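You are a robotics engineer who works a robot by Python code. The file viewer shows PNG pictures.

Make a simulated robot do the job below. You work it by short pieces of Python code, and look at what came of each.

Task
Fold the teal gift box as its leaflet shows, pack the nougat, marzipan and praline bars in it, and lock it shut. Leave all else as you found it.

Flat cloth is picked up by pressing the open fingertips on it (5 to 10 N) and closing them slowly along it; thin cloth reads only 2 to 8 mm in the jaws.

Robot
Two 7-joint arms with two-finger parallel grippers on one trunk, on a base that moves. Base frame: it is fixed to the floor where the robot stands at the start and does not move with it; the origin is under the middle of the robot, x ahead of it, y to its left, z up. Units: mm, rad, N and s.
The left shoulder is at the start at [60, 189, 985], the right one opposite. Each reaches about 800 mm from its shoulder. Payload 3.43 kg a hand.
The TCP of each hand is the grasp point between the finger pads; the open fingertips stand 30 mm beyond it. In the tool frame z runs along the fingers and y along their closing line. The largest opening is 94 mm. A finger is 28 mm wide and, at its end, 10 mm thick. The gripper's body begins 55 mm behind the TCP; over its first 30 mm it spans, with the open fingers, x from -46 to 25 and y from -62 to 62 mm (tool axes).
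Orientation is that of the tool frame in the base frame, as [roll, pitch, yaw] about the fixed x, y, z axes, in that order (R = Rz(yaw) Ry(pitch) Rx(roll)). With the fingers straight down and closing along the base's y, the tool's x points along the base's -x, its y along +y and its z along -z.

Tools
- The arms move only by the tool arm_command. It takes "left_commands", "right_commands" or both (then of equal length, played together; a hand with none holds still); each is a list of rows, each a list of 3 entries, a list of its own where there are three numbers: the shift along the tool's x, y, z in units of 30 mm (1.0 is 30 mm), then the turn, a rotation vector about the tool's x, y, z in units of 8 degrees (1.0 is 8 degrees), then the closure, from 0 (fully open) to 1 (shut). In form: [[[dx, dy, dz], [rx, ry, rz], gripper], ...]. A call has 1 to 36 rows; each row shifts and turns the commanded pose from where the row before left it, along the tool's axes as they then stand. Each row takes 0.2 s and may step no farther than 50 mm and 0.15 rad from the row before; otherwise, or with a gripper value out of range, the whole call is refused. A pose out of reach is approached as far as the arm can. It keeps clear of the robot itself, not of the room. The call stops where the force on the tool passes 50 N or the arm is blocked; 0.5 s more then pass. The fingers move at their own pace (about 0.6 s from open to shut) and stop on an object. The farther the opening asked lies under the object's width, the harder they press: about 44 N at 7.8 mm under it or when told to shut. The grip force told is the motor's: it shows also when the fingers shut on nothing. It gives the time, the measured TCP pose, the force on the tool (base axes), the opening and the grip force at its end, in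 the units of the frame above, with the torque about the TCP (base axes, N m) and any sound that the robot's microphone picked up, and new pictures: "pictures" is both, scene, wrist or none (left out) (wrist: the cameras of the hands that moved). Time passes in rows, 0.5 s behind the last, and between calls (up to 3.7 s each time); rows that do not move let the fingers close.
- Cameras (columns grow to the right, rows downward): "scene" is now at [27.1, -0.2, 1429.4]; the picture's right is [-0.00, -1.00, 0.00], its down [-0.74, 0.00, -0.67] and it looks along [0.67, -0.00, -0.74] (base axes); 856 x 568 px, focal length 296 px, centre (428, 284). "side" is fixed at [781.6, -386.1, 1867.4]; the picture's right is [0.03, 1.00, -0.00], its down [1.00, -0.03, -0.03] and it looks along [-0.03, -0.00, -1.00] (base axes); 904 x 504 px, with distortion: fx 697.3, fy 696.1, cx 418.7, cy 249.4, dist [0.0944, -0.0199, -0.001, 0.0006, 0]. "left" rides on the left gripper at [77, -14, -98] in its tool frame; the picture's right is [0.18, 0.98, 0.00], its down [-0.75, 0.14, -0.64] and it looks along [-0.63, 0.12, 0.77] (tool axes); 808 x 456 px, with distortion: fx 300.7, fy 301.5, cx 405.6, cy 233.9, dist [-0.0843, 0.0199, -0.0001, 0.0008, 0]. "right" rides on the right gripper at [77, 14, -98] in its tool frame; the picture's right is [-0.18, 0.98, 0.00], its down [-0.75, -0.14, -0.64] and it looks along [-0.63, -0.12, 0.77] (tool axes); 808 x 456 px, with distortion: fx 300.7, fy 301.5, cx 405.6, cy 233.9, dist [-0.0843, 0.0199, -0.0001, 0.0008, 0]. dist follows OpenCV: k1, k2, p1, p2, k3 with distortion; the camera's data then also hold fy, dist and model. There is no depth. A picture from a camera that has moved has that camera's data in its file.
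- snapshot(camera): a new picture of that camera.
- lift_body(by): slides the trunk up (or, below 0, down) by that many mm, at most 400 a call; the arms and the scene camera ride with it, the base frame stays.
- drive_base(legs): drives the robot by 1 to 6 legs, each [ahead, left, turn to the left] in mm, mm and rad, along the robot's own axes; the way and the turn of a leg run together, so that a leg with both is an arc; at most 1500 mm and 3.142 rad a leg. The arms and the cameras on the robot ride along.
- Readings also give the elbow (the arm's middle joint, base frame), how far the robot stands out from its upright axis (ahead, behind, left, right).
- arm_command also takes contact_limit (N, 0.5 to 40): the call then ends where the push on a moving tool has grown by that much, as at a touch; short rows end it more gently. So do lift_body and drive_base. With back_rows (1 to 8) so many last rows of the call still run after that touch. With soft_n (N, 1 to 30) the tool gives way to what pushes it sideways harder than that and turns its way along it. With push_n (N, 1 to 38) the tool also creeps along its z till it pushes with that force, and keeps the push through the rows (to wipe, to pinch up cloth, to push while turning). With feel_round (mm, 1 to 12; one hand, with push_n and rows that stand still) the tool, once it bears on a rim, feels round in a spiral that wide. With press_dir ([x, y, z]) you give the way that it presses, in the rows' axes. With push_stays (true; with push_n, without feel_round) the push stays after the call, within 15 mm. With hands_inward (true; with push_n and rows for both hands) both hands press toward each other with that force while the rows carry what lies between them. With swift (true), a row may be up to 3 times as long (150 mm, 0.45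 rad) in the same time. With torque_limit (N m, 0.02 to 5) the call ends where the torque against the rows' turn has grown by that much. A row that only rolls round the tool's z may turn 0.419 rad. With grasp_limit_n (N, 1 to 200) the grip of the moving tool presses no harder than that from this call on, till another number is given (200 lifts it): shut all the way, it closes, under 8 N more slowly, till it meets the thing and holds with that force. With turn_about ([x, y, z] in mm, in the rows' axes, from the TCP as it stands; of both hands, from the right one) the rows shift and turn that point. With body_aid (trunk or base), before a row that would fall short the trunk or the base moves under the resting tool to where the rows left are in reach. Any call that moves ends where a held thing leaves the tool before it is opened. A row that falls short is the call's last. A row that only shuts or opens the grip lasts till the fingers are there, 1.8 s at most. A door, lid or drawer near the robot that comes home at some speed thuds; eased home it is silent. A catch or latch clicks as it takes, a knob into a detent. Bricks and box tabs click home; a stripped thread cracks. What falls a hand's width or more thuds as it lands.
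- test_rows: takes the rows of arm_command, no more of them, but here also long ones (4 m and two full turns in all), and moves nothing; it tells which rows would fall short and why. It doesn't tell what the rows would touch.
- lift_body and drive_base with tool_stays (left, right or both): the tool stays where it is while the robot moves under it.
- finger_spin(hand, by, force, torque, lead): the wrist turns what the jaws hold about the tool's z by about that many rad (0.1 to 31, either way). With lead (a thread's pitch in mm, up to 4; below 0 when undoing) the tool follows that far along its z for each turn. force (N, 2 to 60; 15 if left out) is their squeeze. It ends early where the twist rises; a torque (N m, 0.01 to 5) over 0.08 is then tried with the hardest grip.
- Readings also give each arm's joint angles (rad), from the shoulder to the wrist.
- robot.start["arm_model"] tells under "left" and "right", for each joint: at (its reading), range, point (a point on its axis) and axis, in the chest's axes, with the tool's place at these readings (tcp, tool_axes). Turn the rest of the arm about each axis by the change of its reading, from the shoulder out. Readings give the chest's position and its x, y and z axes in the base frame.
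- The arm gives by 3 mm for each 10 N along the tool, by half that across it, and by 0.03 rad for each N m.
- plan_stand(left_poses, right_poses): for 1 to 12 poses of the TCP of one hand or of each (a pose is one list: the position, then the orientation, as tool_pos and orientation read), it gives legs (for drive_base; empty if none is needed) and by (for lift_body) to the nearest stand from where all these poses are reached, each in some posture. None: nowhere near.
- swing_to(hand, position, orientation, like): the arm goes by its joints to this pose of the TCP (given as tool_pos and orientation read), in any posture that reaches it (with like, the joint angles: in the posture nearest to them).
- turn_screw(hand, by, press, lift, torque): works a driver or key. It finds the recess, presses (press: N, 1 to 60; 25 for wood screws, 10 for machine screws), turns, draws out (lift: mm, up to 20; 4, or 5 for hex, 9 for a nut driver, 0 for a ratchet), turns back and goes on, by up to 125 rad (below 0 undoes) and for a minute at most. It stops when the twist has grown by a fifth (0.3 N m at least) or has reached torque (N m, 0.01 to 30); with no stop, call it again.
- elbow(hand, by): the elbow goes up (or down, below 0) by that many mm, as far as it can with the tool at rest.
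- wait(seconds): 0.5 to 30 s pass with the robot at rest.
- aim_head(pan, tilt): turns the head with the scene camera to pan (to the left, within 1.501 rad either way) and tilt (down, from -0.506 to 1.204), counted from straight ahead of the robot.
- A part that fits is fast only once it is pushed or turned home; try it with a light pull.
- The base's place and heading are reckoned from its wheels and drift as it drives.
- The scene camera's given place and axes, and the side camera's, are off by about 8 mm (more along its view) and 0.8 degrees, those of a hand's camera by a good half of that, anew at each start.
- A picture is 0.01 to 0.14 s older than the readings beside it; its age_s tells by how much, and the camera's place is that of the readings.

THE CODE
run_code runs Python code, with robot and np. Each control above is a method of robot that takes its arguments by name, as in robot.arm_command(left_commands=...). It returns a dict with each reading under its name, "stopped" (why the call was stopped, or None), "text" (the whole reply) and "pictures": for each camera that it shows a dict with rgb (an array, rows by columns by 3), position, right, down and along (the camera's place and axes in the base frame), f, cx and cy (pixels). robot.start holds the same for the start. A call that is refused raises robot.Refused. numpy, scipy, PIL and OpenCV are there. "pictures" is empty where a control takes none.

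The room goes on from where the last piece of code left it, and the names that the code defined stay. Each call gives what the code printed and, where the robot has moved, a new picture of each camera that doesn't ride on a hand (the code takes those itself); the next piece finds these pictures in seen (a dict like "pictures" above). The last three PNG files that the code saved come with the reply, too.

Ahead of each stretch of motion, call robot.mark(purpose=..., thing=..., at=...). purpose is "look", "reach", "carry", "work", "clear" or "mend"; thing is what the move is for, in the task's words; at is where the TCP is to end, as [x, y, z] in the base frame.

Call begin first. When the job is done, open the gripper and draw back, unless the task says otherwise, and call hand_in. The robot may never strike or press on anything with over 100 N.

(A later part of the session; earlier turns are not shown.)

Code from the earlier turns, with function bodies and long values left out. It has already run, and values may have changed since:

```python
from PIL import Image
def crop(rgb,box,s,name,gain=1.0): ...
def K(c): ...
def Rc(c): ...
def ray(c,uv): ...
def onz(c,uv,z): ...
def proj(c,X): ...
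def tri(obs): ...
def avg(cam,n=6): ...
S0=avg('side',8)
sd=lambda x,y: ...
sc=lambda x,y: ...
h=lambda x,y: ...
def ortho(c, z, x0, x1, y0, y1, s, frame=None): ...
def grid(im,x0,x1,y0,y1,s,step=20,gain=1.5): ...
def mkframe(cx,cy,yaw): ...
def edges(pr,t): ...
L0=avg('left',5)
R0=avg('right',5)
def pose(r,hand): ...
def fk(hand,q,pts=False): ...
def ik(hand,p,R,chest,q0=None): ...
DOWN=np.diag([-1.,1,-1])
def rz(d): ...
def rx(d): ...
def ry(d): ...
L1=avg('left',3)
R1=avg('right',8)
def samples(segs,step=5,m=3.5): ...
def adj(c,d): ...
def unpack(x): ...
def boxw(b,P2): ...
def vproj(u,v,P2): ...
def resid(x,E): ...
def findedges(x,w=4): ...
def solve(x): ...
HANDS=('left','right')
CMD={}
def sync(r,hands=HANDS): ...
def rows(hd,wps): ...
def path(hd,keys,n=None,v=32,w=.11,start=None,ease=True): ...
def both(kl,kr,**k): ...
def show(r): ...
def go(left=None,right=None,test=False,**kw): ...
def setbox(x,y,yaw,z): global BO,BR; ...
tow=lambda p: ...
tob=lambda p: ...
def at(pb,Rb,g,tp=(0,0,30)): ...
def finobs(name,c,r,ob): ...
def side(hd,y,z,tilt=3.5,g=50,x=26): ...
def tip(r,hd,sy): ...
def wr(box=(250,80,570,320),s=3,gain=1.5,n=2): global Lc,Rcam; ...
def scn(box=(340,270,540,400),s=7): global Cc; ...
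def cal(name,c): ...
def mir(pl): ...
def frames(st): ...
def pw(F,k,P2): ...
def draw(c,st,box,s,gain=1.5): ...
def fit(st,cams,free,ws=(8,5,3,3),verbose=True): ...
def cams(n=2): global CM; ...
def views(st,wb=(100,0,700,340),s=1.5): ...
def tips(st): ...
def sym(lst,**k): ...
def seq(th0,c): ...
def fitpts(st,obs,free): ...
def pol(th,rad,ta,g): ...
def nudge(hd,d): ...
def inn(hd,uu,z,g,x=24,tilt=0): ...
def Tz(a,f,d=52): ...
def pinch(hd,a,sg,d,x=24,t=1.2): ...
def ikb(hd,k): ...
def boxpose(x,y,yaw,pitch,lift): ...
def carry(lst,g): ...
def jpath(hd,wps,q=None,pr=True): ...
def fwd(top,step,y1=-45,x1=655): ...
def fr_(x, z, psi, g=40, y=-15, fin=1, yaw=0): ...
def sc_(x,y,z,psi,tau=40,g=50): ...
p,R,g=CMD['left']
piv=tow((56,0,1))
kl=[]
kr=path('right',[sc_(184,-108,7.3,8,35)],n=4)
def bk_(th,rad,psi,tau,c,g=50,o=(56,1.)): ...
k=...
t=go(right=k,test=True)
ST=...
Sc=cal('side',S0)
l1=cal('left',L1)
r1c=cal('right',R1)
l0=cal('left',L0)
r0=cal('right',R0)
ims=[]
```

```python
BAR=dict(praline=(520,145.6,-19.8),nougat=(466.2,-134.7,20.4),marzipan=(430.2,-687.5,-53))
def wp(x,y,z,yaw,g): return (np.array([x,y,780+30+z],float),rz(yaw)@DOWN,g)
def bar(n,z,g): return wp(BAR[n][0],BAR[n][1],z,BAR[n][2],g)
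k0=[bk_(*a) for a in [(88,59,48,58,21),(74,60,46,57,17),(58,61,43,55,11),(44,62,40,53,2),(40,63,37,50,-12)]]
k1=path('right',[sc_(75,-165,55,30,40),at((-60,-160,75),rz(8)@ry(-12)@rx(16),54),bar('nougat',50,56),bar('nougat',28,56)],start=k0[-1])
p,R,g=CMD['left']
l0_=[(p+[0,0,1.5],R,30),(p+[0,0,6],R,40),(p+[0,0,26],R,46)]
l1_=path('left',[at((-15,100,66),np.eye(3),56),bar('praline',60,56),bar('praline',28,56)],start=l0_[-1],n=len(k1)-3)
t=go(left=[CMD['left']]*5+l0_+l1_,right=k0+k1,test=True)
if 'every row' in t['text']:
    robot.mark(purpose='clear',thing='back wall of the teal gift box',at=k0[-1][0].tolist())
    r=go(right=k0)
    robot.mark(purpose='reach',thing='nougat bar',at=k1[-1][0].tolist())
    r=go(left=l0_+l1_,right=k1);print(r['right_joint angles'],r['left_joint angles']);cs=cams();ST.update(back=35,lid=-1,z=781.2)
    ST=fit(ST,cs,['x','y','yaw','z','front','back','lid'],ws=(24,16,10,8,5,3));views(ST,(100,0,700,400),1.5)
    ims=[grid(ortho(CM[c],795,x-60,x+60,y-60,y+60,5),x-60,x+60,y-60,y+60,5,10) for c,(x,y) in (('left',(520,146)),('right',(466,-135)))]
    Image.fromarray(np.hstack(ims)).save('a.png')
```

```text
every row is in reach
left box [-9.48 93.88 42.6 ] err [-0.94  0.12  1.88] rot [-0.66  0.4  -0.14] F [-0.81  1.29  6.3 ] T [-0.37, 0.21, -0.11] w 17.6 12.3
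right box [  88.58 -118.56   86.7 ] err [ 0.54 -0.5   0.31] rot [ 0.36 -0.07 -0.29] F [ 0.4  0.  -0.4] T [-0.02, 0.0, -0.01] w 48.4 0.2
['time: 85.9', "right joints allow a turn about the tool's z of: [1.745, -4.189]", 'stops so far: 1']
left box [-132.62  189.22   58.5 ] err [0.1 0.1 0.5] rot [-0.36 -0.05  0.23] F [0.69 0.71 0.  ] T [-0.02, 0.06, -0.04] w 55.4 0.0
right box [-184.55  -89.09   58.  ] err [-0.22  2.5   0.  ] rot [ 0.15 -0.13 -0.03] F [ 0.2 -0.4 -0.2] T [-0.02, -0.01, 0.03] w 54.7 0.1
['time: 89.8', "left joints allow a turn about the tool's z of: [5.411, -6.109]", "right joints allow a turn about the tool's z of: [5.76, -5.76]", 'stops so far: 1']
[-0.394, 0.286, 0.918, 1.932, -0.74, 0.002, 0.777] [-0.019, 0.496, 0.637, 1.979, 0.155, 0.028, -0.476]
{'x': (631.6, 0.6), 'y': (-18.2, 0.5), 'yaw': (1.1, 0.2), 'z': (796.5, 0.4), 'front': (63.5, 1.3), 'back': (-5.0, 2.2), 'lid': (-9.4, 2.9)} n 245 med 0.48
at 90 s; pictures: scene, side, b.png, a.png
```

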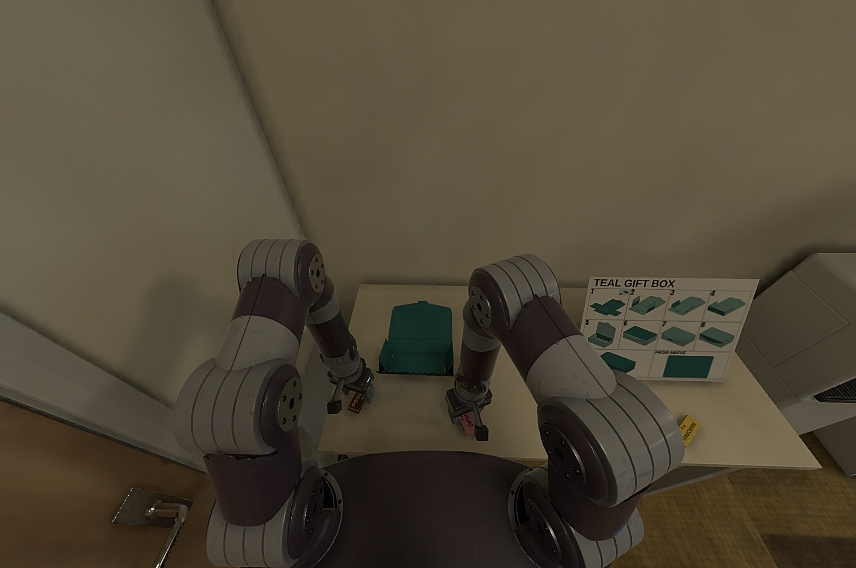

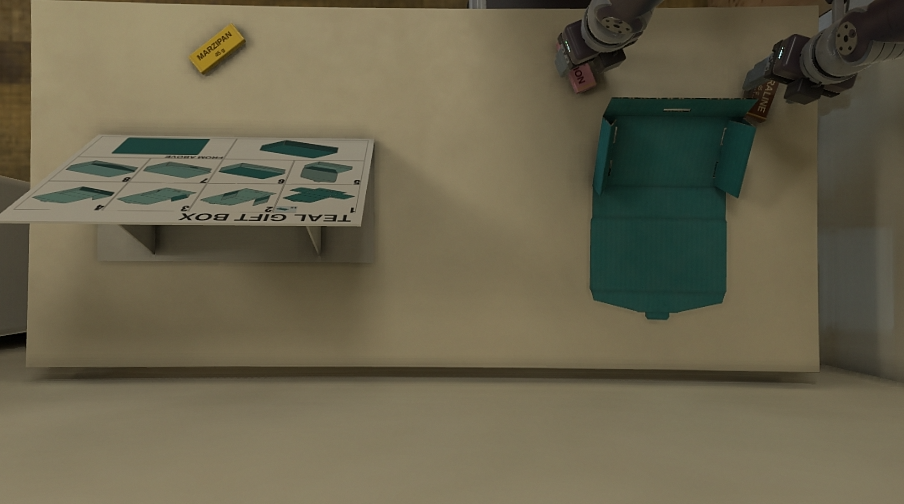

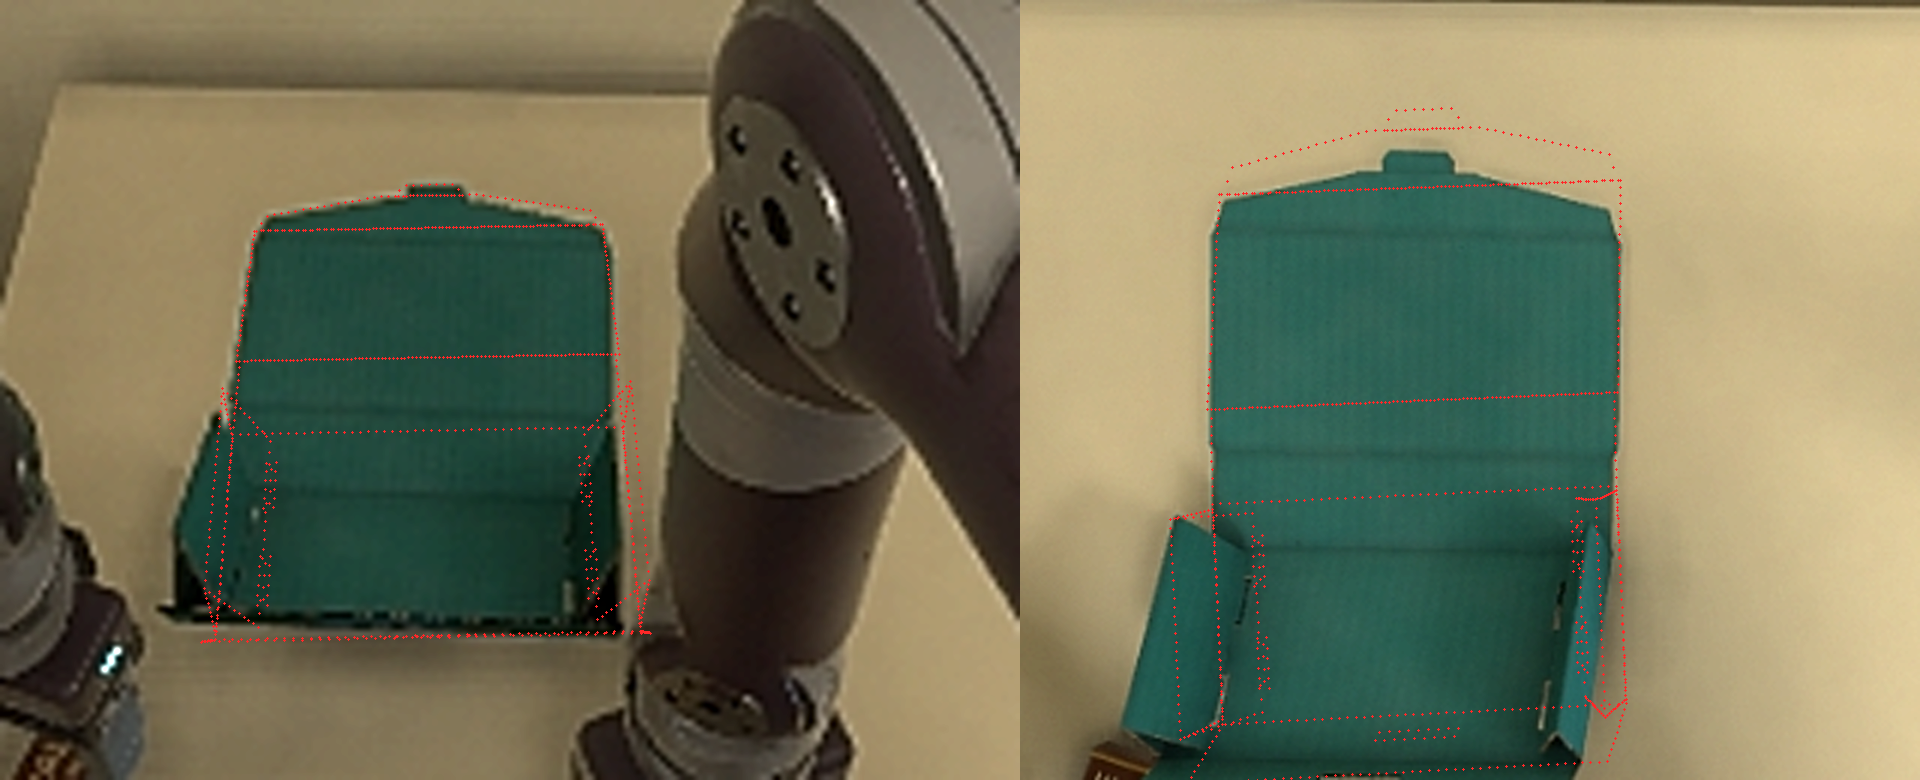

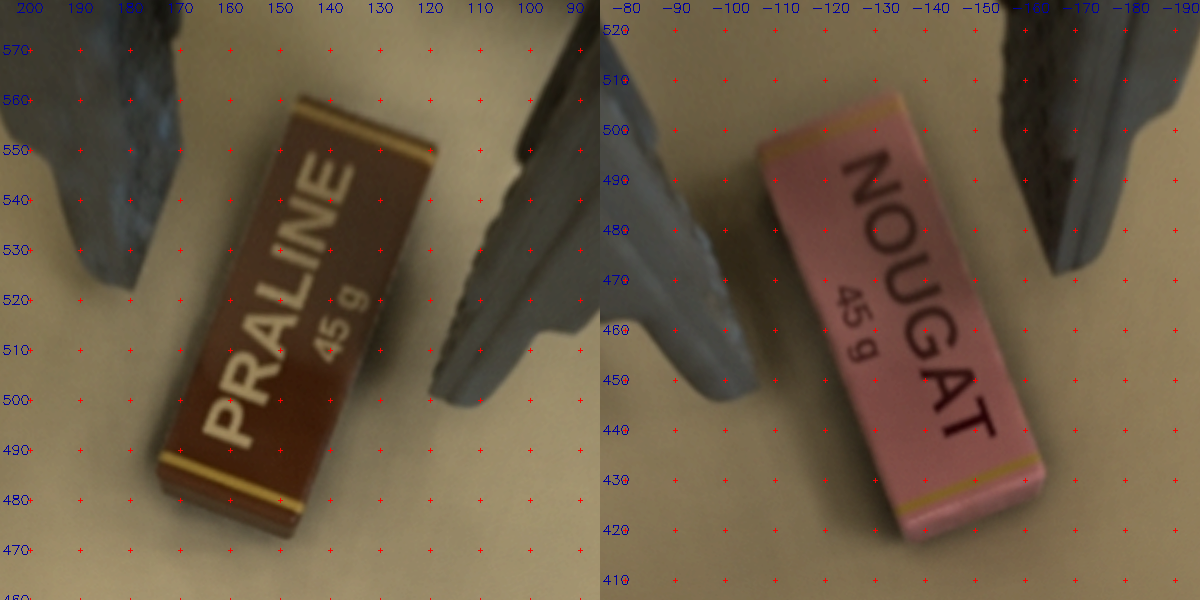

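```python
sv=lambda x,y:(790-(x-1020+.5)/3-.5,370-(y+.5)/3-.5)
cv_=lambda x,y:(350+(x+.5)/6-.5,270+(y+.5)/6-.5)
ST.update(x=615,y=-15,z=815,pitch=40,back=40,lid=0,front=42,yaw=-2,roll=0)
ST=fitpts(ST,[(CM['side'],'lid',(218,102.6),sv(1211,232)),(CM['side'],'lid',(218,-102.6),sv(1620,240)),(CM['side'],'oL',(53.5,147.25),sv(1177,516)),(CM['side'],'oL',(-53.5,147.25),sv(1122,727)),
(CM['scene'],'lid',(218,102.6),cv_(254,238)),(CM['scene'],'front',(-101.75,100.7),cv_(157,608)),(CM['scene'],'front',(-101.75,-100.7),cv_(622,625)),(CM['side'],'lid',(104,102.6),sv(1210,448))],['x','y','z','yaw','pitch','back','front'])
ST=fit(ST,cs,['x','y','yaw','z','pitch','front','back','oL','oR'],ws=(8,5,3));views(ST,(0,0,808,456),1.15)
F=frames(ST);print([pw(F,k_,p_)[0] for k_,p_ in (('base',(56,0)),('base',(-56,0)),('front',(-101.75,100)),('front',(-101.75,-100)),('lid',(218,0)))])
```

```text
{'x': np.float64(609.1), 'y': np.float64(-7.4), 'z': np.float64(805.4), 'yaw': np.float64(-2.6), 'pitch': np.float64(28.1), 'back': np.float64(28.8), 'front': np.float64(45.1)} [-0.17  0.87  0.24  0.02  0.23  0.31 -0.23 -0.05 -0.03 -0.   -0.31 -0.17  0.06  0.14 -0.21 -1.13]
{'x': (609.0, 0.2), 'y': (-8.1, 0.2), 'yaw': (-2.5, 0.1), 'z': (806.5, 0.2), 'pitch': (27.8, 0.1), 'front': (42.7, 0.5), 'back': (28.5, 0.3), 'oL': (88.4, 0.4), 'oR': (90.6, 0.5)} n 676 med 0.21
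[array([658.49, -10.26, 780.41]), array([559.48,  -5.89, 832.57]), array([548.6 ,  94.69, 875.68]), array([ 539.78, -105.11,  875.68]), array([820.32, -17.4 , 782.57])]
at 90 s; pictures: a.png, b.png
```

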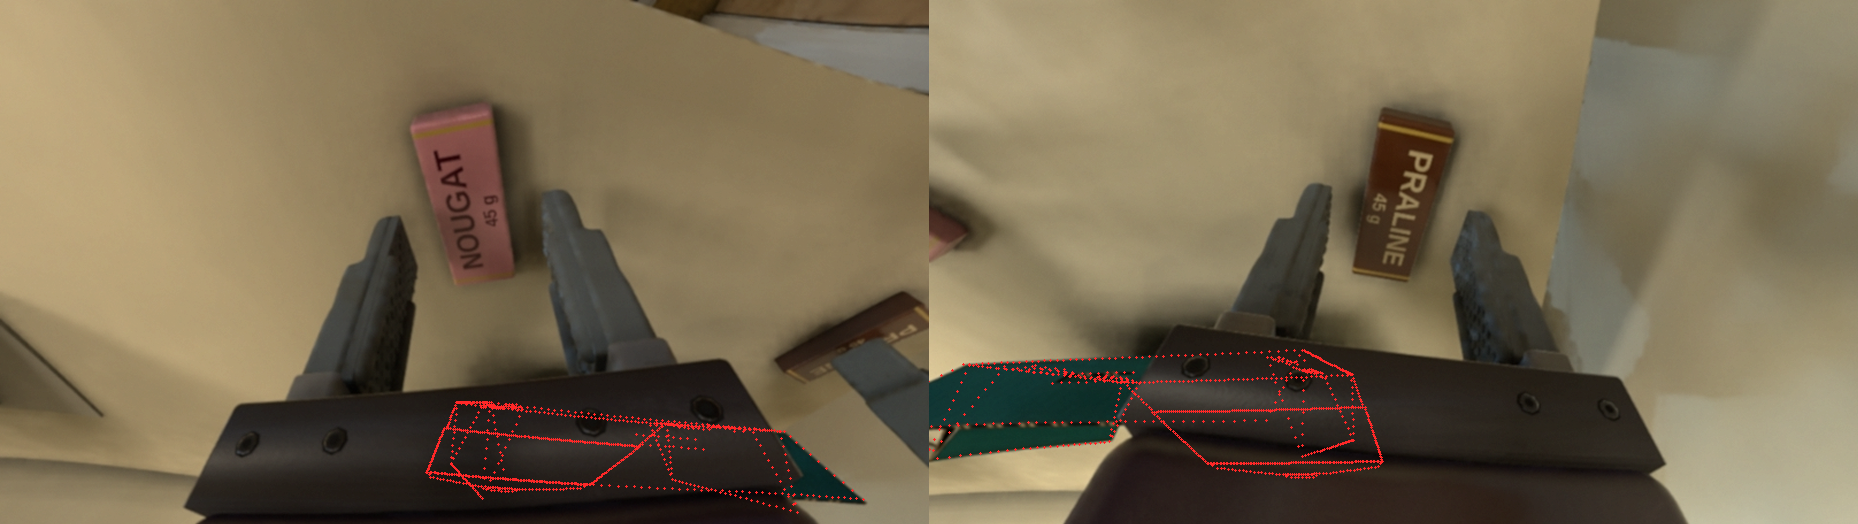

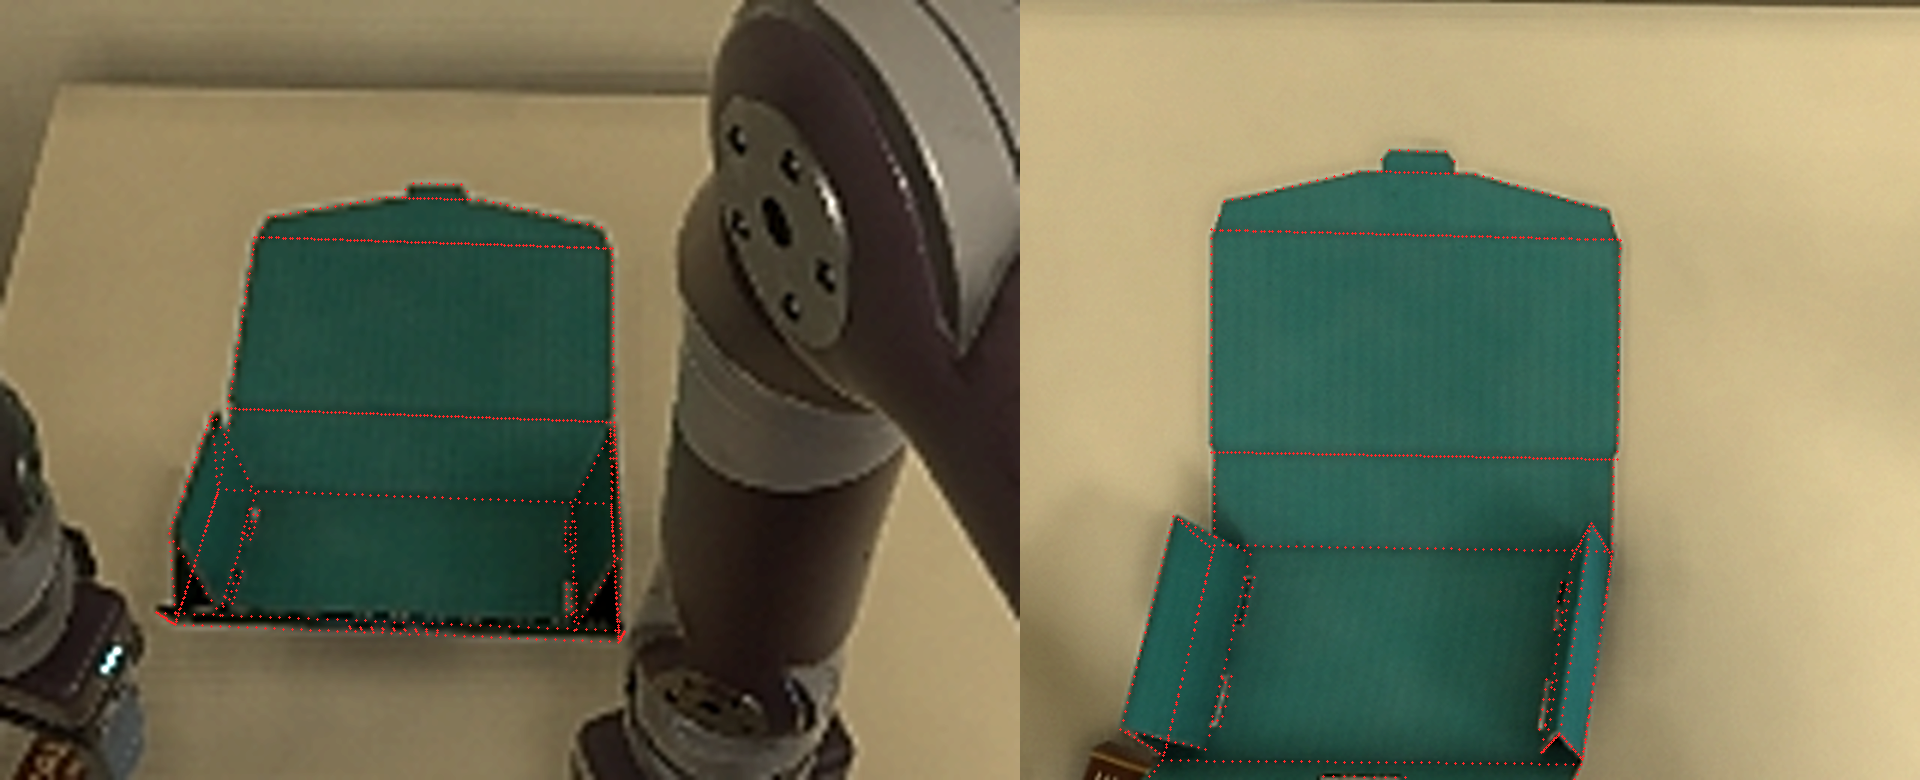

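```python
BAR['nougat']=(465.3,-134.8,20.4);BAR['praline']=(519.3,146.2,-19.8)
setbox(602.6,-7.8,-2.5,780.)
k=[bar('nougat',z,g) for z,g in ((20,54),(9,50),(3.2,46),(3.2,20),(3.2,20))]
robot.mark(purpose='reach',thing='nougat bar',at=k[-1][0].tolist())
r=go(right=k)
if 26<r['right_gripper_width']<34:
    k=path('right',[bar('nougat',60,20),wp(480,-122,112,17,20),at((-35,-25,118),rz(3),20),at((5,0,100),np.eye(3),20),at((5,0,55),np.eye(3),20)])
    k+=[at((5,0,z),np.eye(3),20) for z in (42,30,19,12)]
    t=go(right=k,test=True)
    if 'every row' in t['text']:
        robot.mark(purpose='carry',thing='nougat bar',at=at((5,0,5),np.eye(3),20)[0].tolist())
        r=go(right=k);print(r['right_joint angles']);cs=cams();ST.update(x=602.6,y=-7.8,z=784,pitch=4,back=28)
        ST=fit(ST,cs,['x','y','yaw','z','pitch','front','back','lid'],ws=(16,10,8,5,3));views(ST,(100,0,700,400),1.5)
```

```text
left box [-89.22 149.75  58.4 ] err [-0.   0.1  0.4] rot [-0.34 -0.    0.29] F [-0.29 -0.31 -0.4 ] T [-0.02, -0.02, 0.02] w 55.4 0.1
right box [-132.2  -131.19   33.  ] err [-0.57  1.68 -0.2 ] rot [0.14 0.05 0.09] F [ 0.71 -0.17 -0.2 ] T [0.02, -0.01, -0.06] w 31.3 11.1
['time: 92.3', "right joints allow a turn about the tool's z of: [5.76, -5.76]", 'stops so far: 1']
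every row is in reach
left box [-89.02 149.76  58.3 ] err [0.2  0.11 0.3 ] rot [-0.38 -0.11  0.28] F [-0.02  0.4  -0.7 ] T [-0.01, 0.01, -0.05] w 55.4 0.1
right box [ 6.95  1.4  40.4 ] err [ 1.95  1.4  -1.6 ] rot [ 0.1   0.17 -0.46] F [ 0.2   0.11 -0.9 ] T [0.0, 0.02, 0.03] w 31.3 10.6
['time: 97.2', "right joints allow a turn about the tool's z of: [2.443, -3.491]", 'stops so far: 1']
[-0.536, 1.058, -0.037, 1.73, 0.0, 0.391, 0.585]
{'x': (602.5, 0.2), 'y': (-9.6, 0.1), 'yaw': (-2.1, 0.1), 'z': (785.0, 0.1), 'pitch': (4.2, 0.1), 'front': (40.3, 0.5), 'back': (33.5, 1.2), 'lid': (-6.4, 1.8)} n 517 med 0.31
at 97 s; pictures: scene, side, a.png, b.png
```

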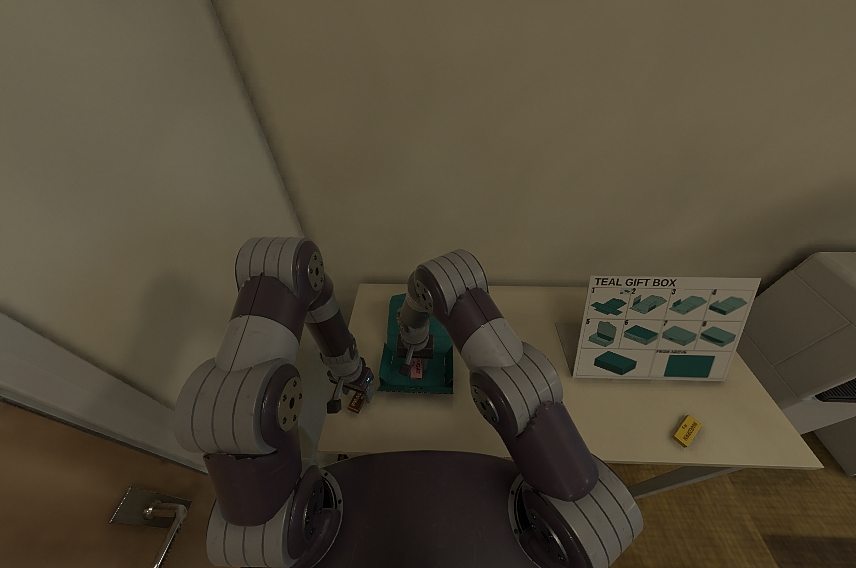

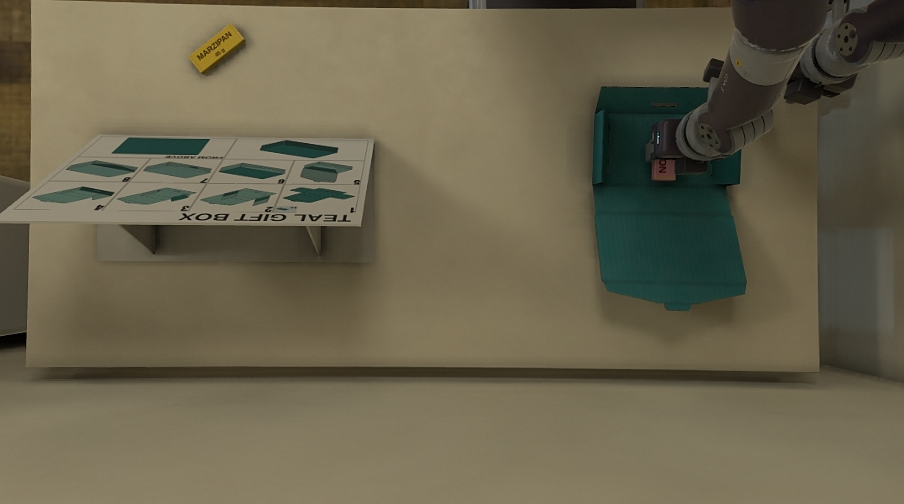

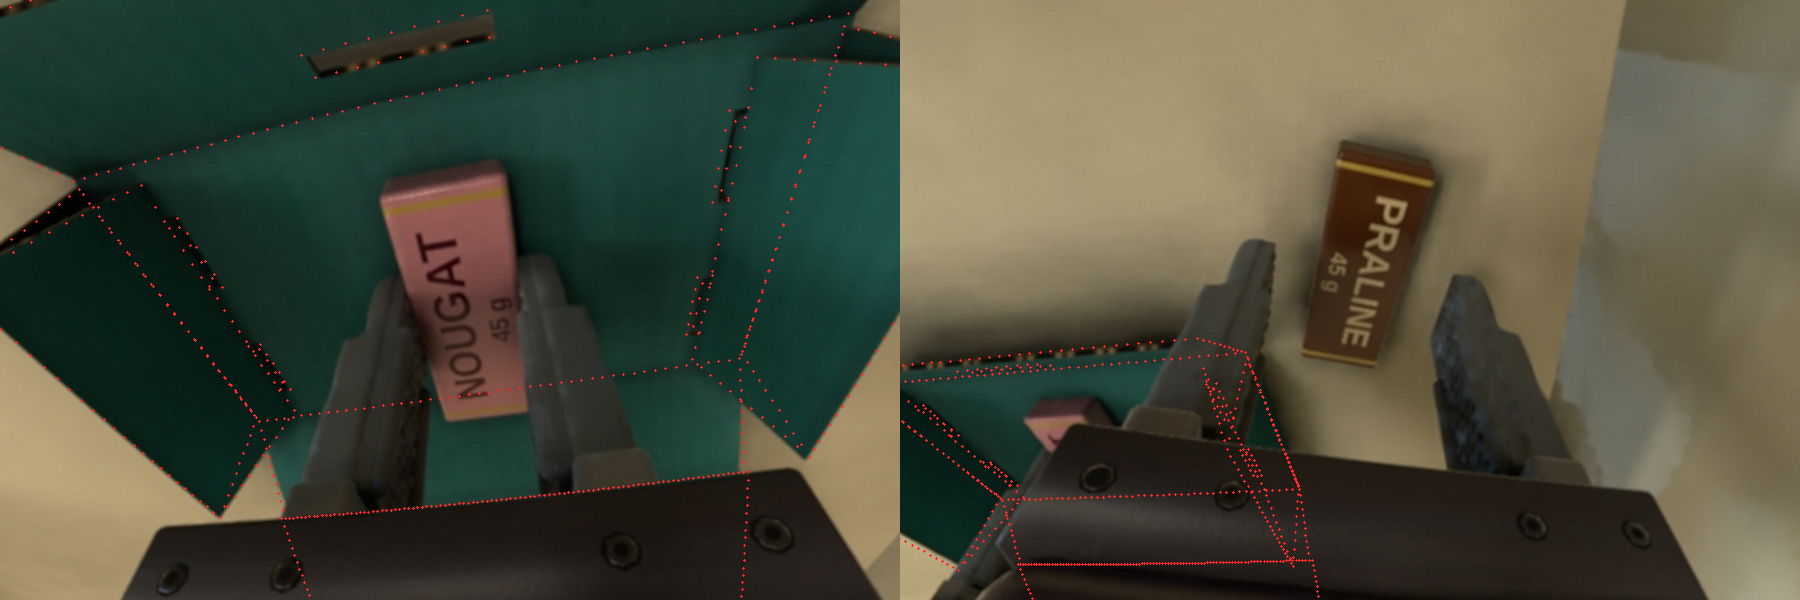

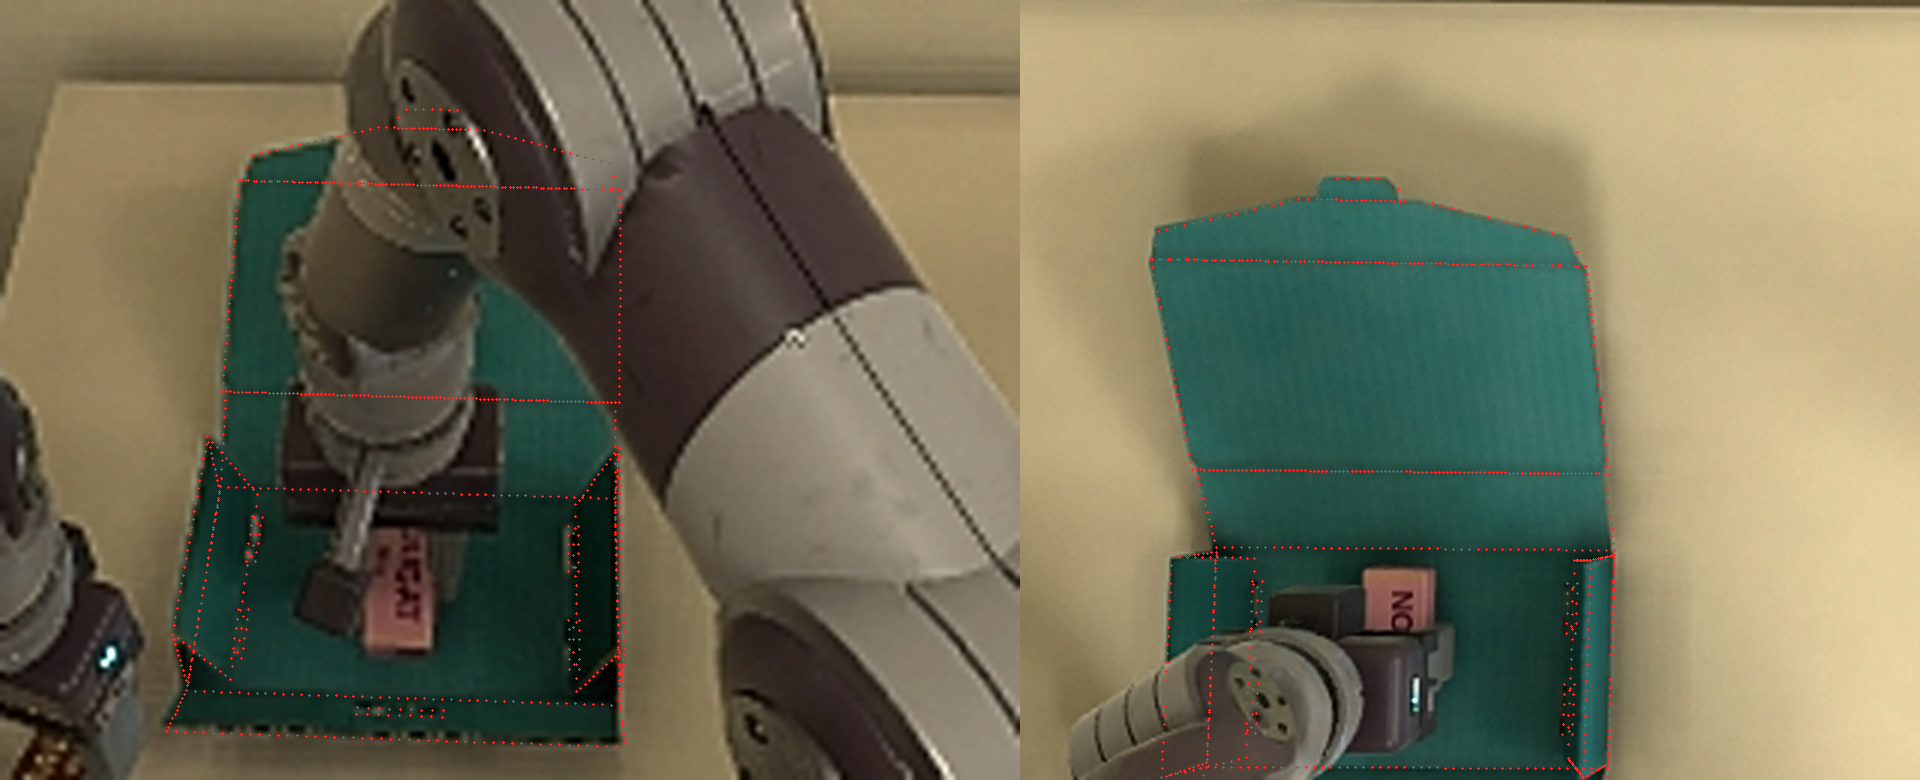

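```python
setbox(602.4,-9,-2.2,780.);I3=np.eye(3)
k=[at((4,-.5,z),I3,g) for z,g in ((8,20),(5.6,20),(5.4,20),(5.4,42))]
robot.mark(purpose='carry',thing='nougat bar',at=k[-1][0].tolist())
r=go(right=k)
k=path('right',[at((3,-1,45),I3,46),wp(570,-70,78,-6,52),wp(470,-330,80,-24,56),wp(436,-600,70,-46,56),bar('marzipan',45,56),bar('marzipan',26,56)],v=40)
t=go(right=k,test=True);print(len(k))
if 'every row' in t['text']:
    robot.mark(purpose='reach',thing='marzipan bar',at=k[-1][0].tolist())
    r=go(right=k);print(r['right_joint angles']);cs=cams();ST.update(z=781.2,pitch=0)
    ST=fit(ST,cs,['x','y','yaw','z','front','back','lid'],ws=(16,10,8,5,3));views(ST,(100,0,700,400),1.5)
    ims=[grid(ortho(CM[c],795,x-60,x+60,y-60,y+60,5),x-60,x+60,y-60,y+60,5,10) for c,(x,y) in (('left',(520,146)),('right',(430,-688)),('side',(605,-9)))]
    Image.fromarray(np.hstack(ims)).save('a.png')
```

```text
left box [-88.18 151.53  58.4 ] err [0.09 0.2  0.4 ] rot [-0.38 -0.11  0.28] F [ 0.1  0.1 -0.3] T [0.02, -0.01, -0.03] w 55.4 0.0
right box [ 4.85  1.29 34.9 ] err [ 0.85  1.79 -0.5 ] rot [-0.1  -0.23 -0.18] F [ 0.3   0.11 -0.7 ] T [-0.06, 0.01, 0.02] w 42.0 0.1
['time: 98.4', "right joints allow a turn about the tool's z of: [2.443, -3.491]", 'stops so far: 1']
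every row is in reach
22
left box [-88.32 149.92  57.3 ] err [-0.05 -1.4  -0.7 ] rot [-0.23 -0.04  0.29] F [0.  0.  0.1] T [-0.04, 0.01, -0.02] w 55.4 0.0
right box [-146.33 -684.52   52.8 ] err [-0.3   0.09 -3.2 ] rot [0.33 0.13 0.02] F [-0.5  -0.12 -0.8 ] T [0.01, 0.04, 0.01] w 55.5 0.0
['time: 103.7', "right joints allow a turn about the tool's z of: [3.142, -2.618]", 'stops so far: 1']
[1.183, 1.199, -0.106, 1.386, 0.0, 0.667, -0.258]
{'x': (603.2, 0.3), 'y': (-7.9, 0.1), 'yaw': (-2.3, 0.1), 'z': (779.3, 0.1), 'front': (36.5, 1.3), 'back': (31.4, 1.3), 'lid': (-5.4, 1.7)} n 641 med 0.21
at 104 s; pictures: scene, side, b.png, a.png
```

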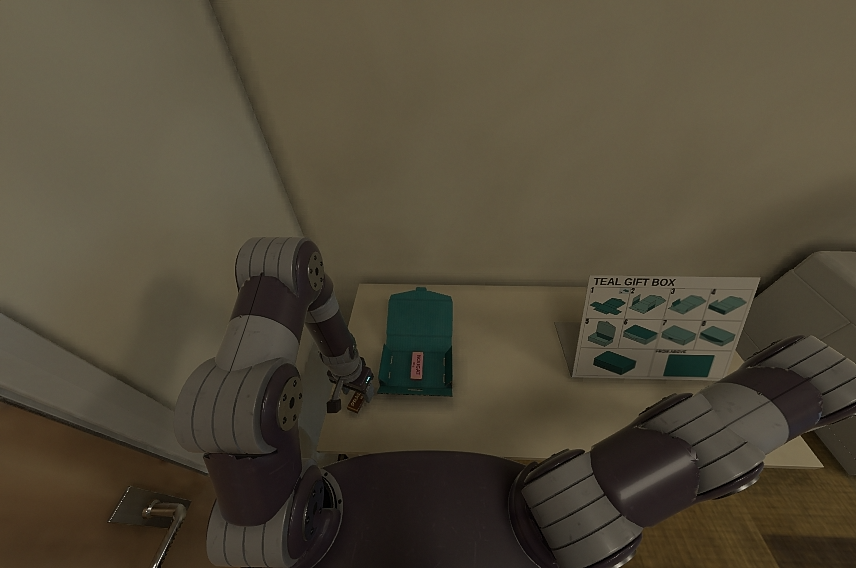

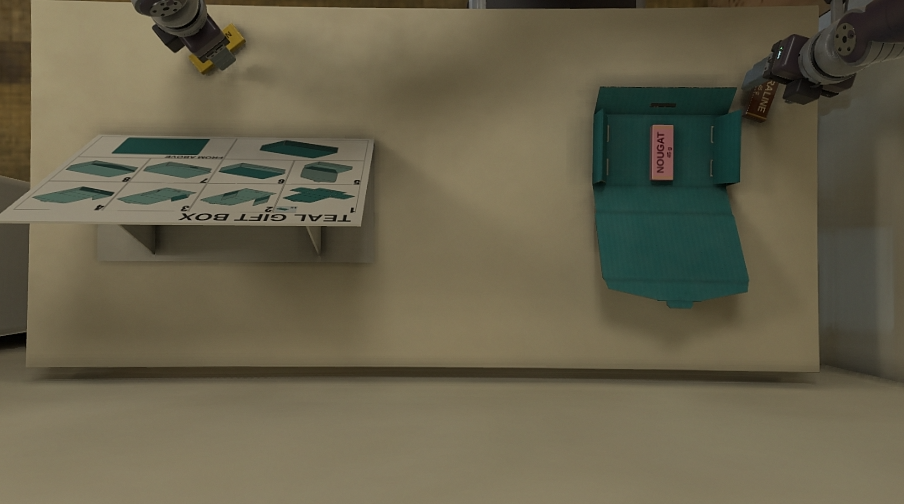

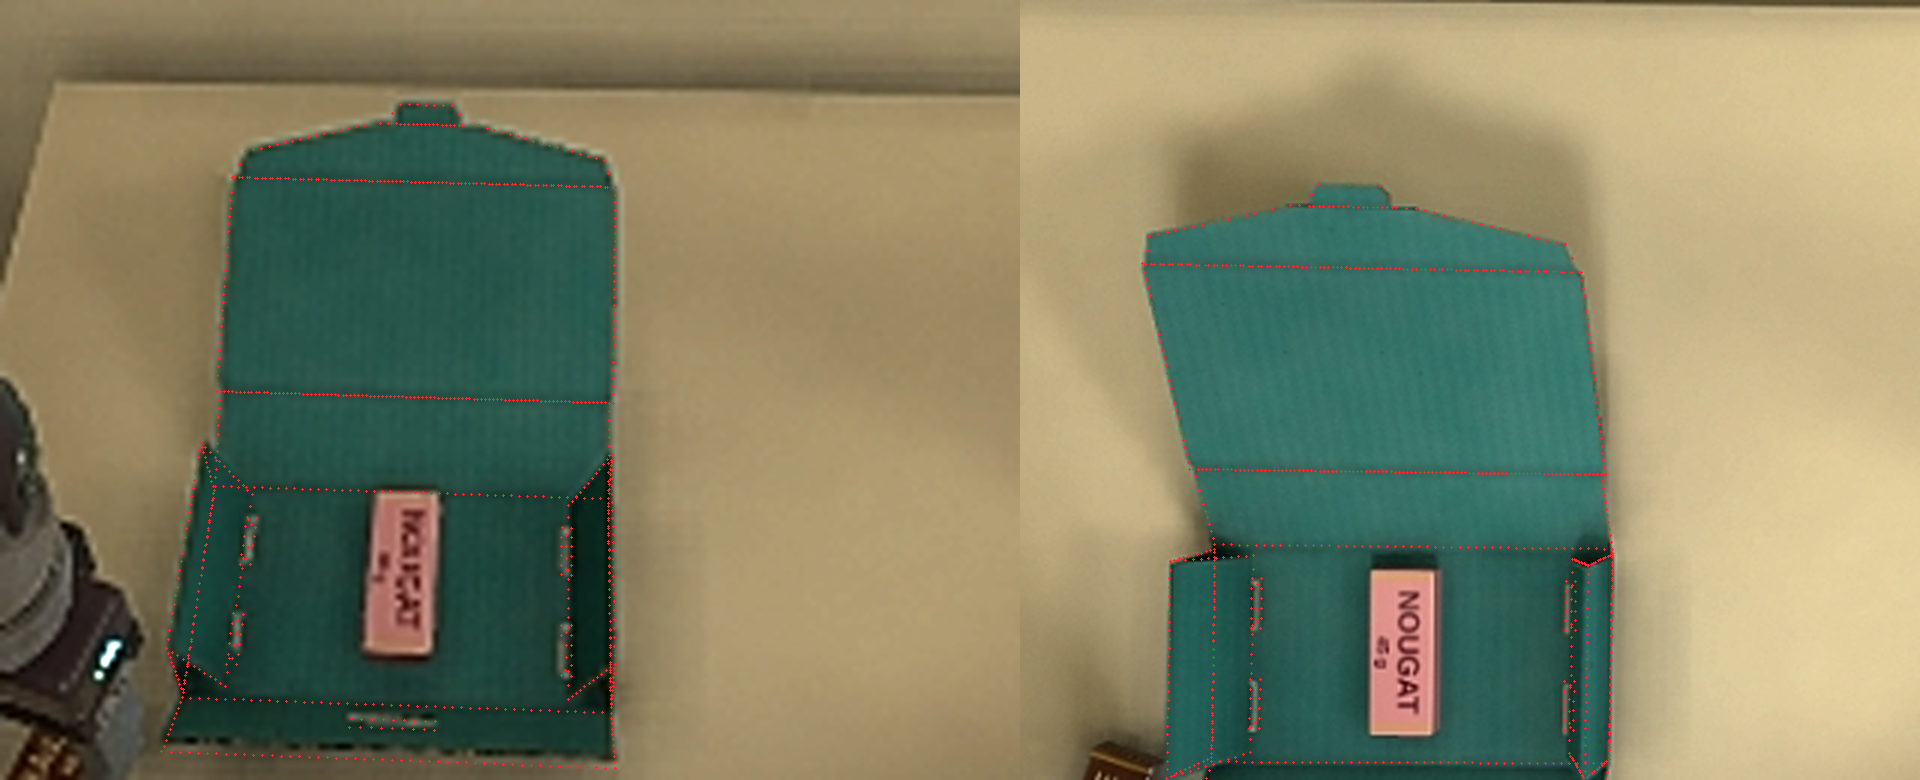

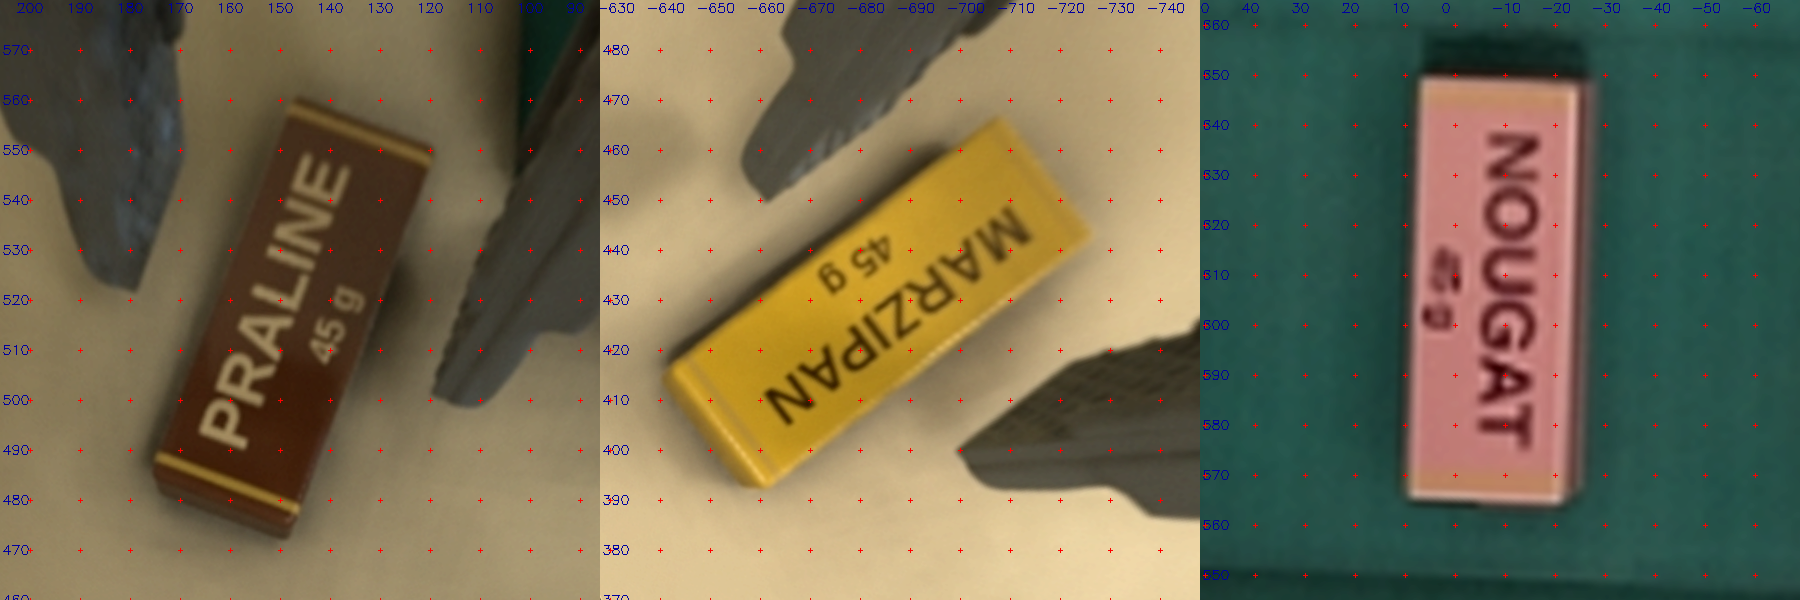

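```python
BAR['marzipan']=(429.8,-685,-52.3);setbox(602.6,-8.3,-2.3,780.)
kr=[bar('marzipan',z+1.8,g) for z,g in ((18,54),(9,50),(3.2,46),(3.2,20),(3.2,20))]
kl=[bar('praline',z,g) for z,g in ((20,52),(9,48),(3.2,44),(3.2,20),(3.2,20))]
robot.mark(purpose='reach',thing='marzipan and praline bars',at=kr[-1][0].tolist())
r=go(left=kl,right=kr);ZG={hd:r[hd+'_tool_pos'][2]-810 for hd in HANDS};print(ZG)
if all(26<r[hd+'_gripper_width']<34 for hd in HANDS):
    kr=path('right',[bar('marzipan',40,20),wp(438,-600,72,-45,20),wp(475,-330,84,-22,20),at((-20,-90,80),rz(-3),20),at((4,-47.5,58),I3,20),at((4,-47.5,26),I3,20)],v=38)
    kl=path('left',[bar('praline',40,20),wp(535,148,72,-14,20)],n=len(kr))
    t=go(left=kl,right=kr,test=True)
    if 'every row' in t['text']:
        robot.mark(purpose='carry',thing='marzipan bar',at=at((4,-47,5),I3,20)[0].tolist())
        r=go(left=kl,right=kr);cs=cams();ST.update(z=781.2,front=41)
        ST=fit(ST,cs,['x','y','yaw','front','back','lid'],ws=(8,5,3));views(ST,(100,0,700,400),1.5)
```

```text
left box [-89.53 150.83  32.9 ] err [-0.09 -0.2  -0.3 ] rot [-0.03  0.19  0.23] F [ 0.29  0.31 -0.2 ] T [-0.01, -0.02, 0.01] w 31.2 11.1
right box [-146.18 -681.32   31.3 ] err [-0.67  1.77 -3.7 ] rot [ 0.04  0.14 -0.16] F [0.09 0.2  0.6 ] T [-0.03, -0.04, 0.04] w 31.2 11.0
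['time: 106.6', "left joints allow a turn about the tool's z of: [5.411, -6.109]", "right joints allow a turn about the tool's z of: [3.142, -2.618]", 'stops so far: 1']
{'left': 2.8999999999999773, 'right': 1.2999999999999545}
every row is in reach
left box [-73.9  152.96 101.3 ] err [-0.08 -0.5  -0.7 ] rot [-0.44  0.29 -0.24] F [ 0.29  0.31 -0.1 ] T [0.02, 0.02, 0.04] w 31.2 10.7
right box [  5.81 -45.    56.3 ] err [1.81 2.5  0.3 ] rot [ 0.2  -0.12 -0.31] F [-0.12  0.4  -0.1 ] T [-0.01, -0.01, 0.02] w 31.2 10.8
['time: 112.0', "left joints allow a turn about the tool's z of: [2.793, -3.142]", "right joints allow a turn about the tool's z of: [2.443, -3.491]", 'stops so far: 1']
{'x': (602.7, 0.3), 'y': (-8.6, 0.1), 'yaw': (-2.1, 0.1), 'front': (41.5, 0.5), 'back': (24.3, 0.5), 'lid': (3.8, 0.7)} n 483 med 0.22
at 112 s; pictures: scene, side, a.png, b.png
```

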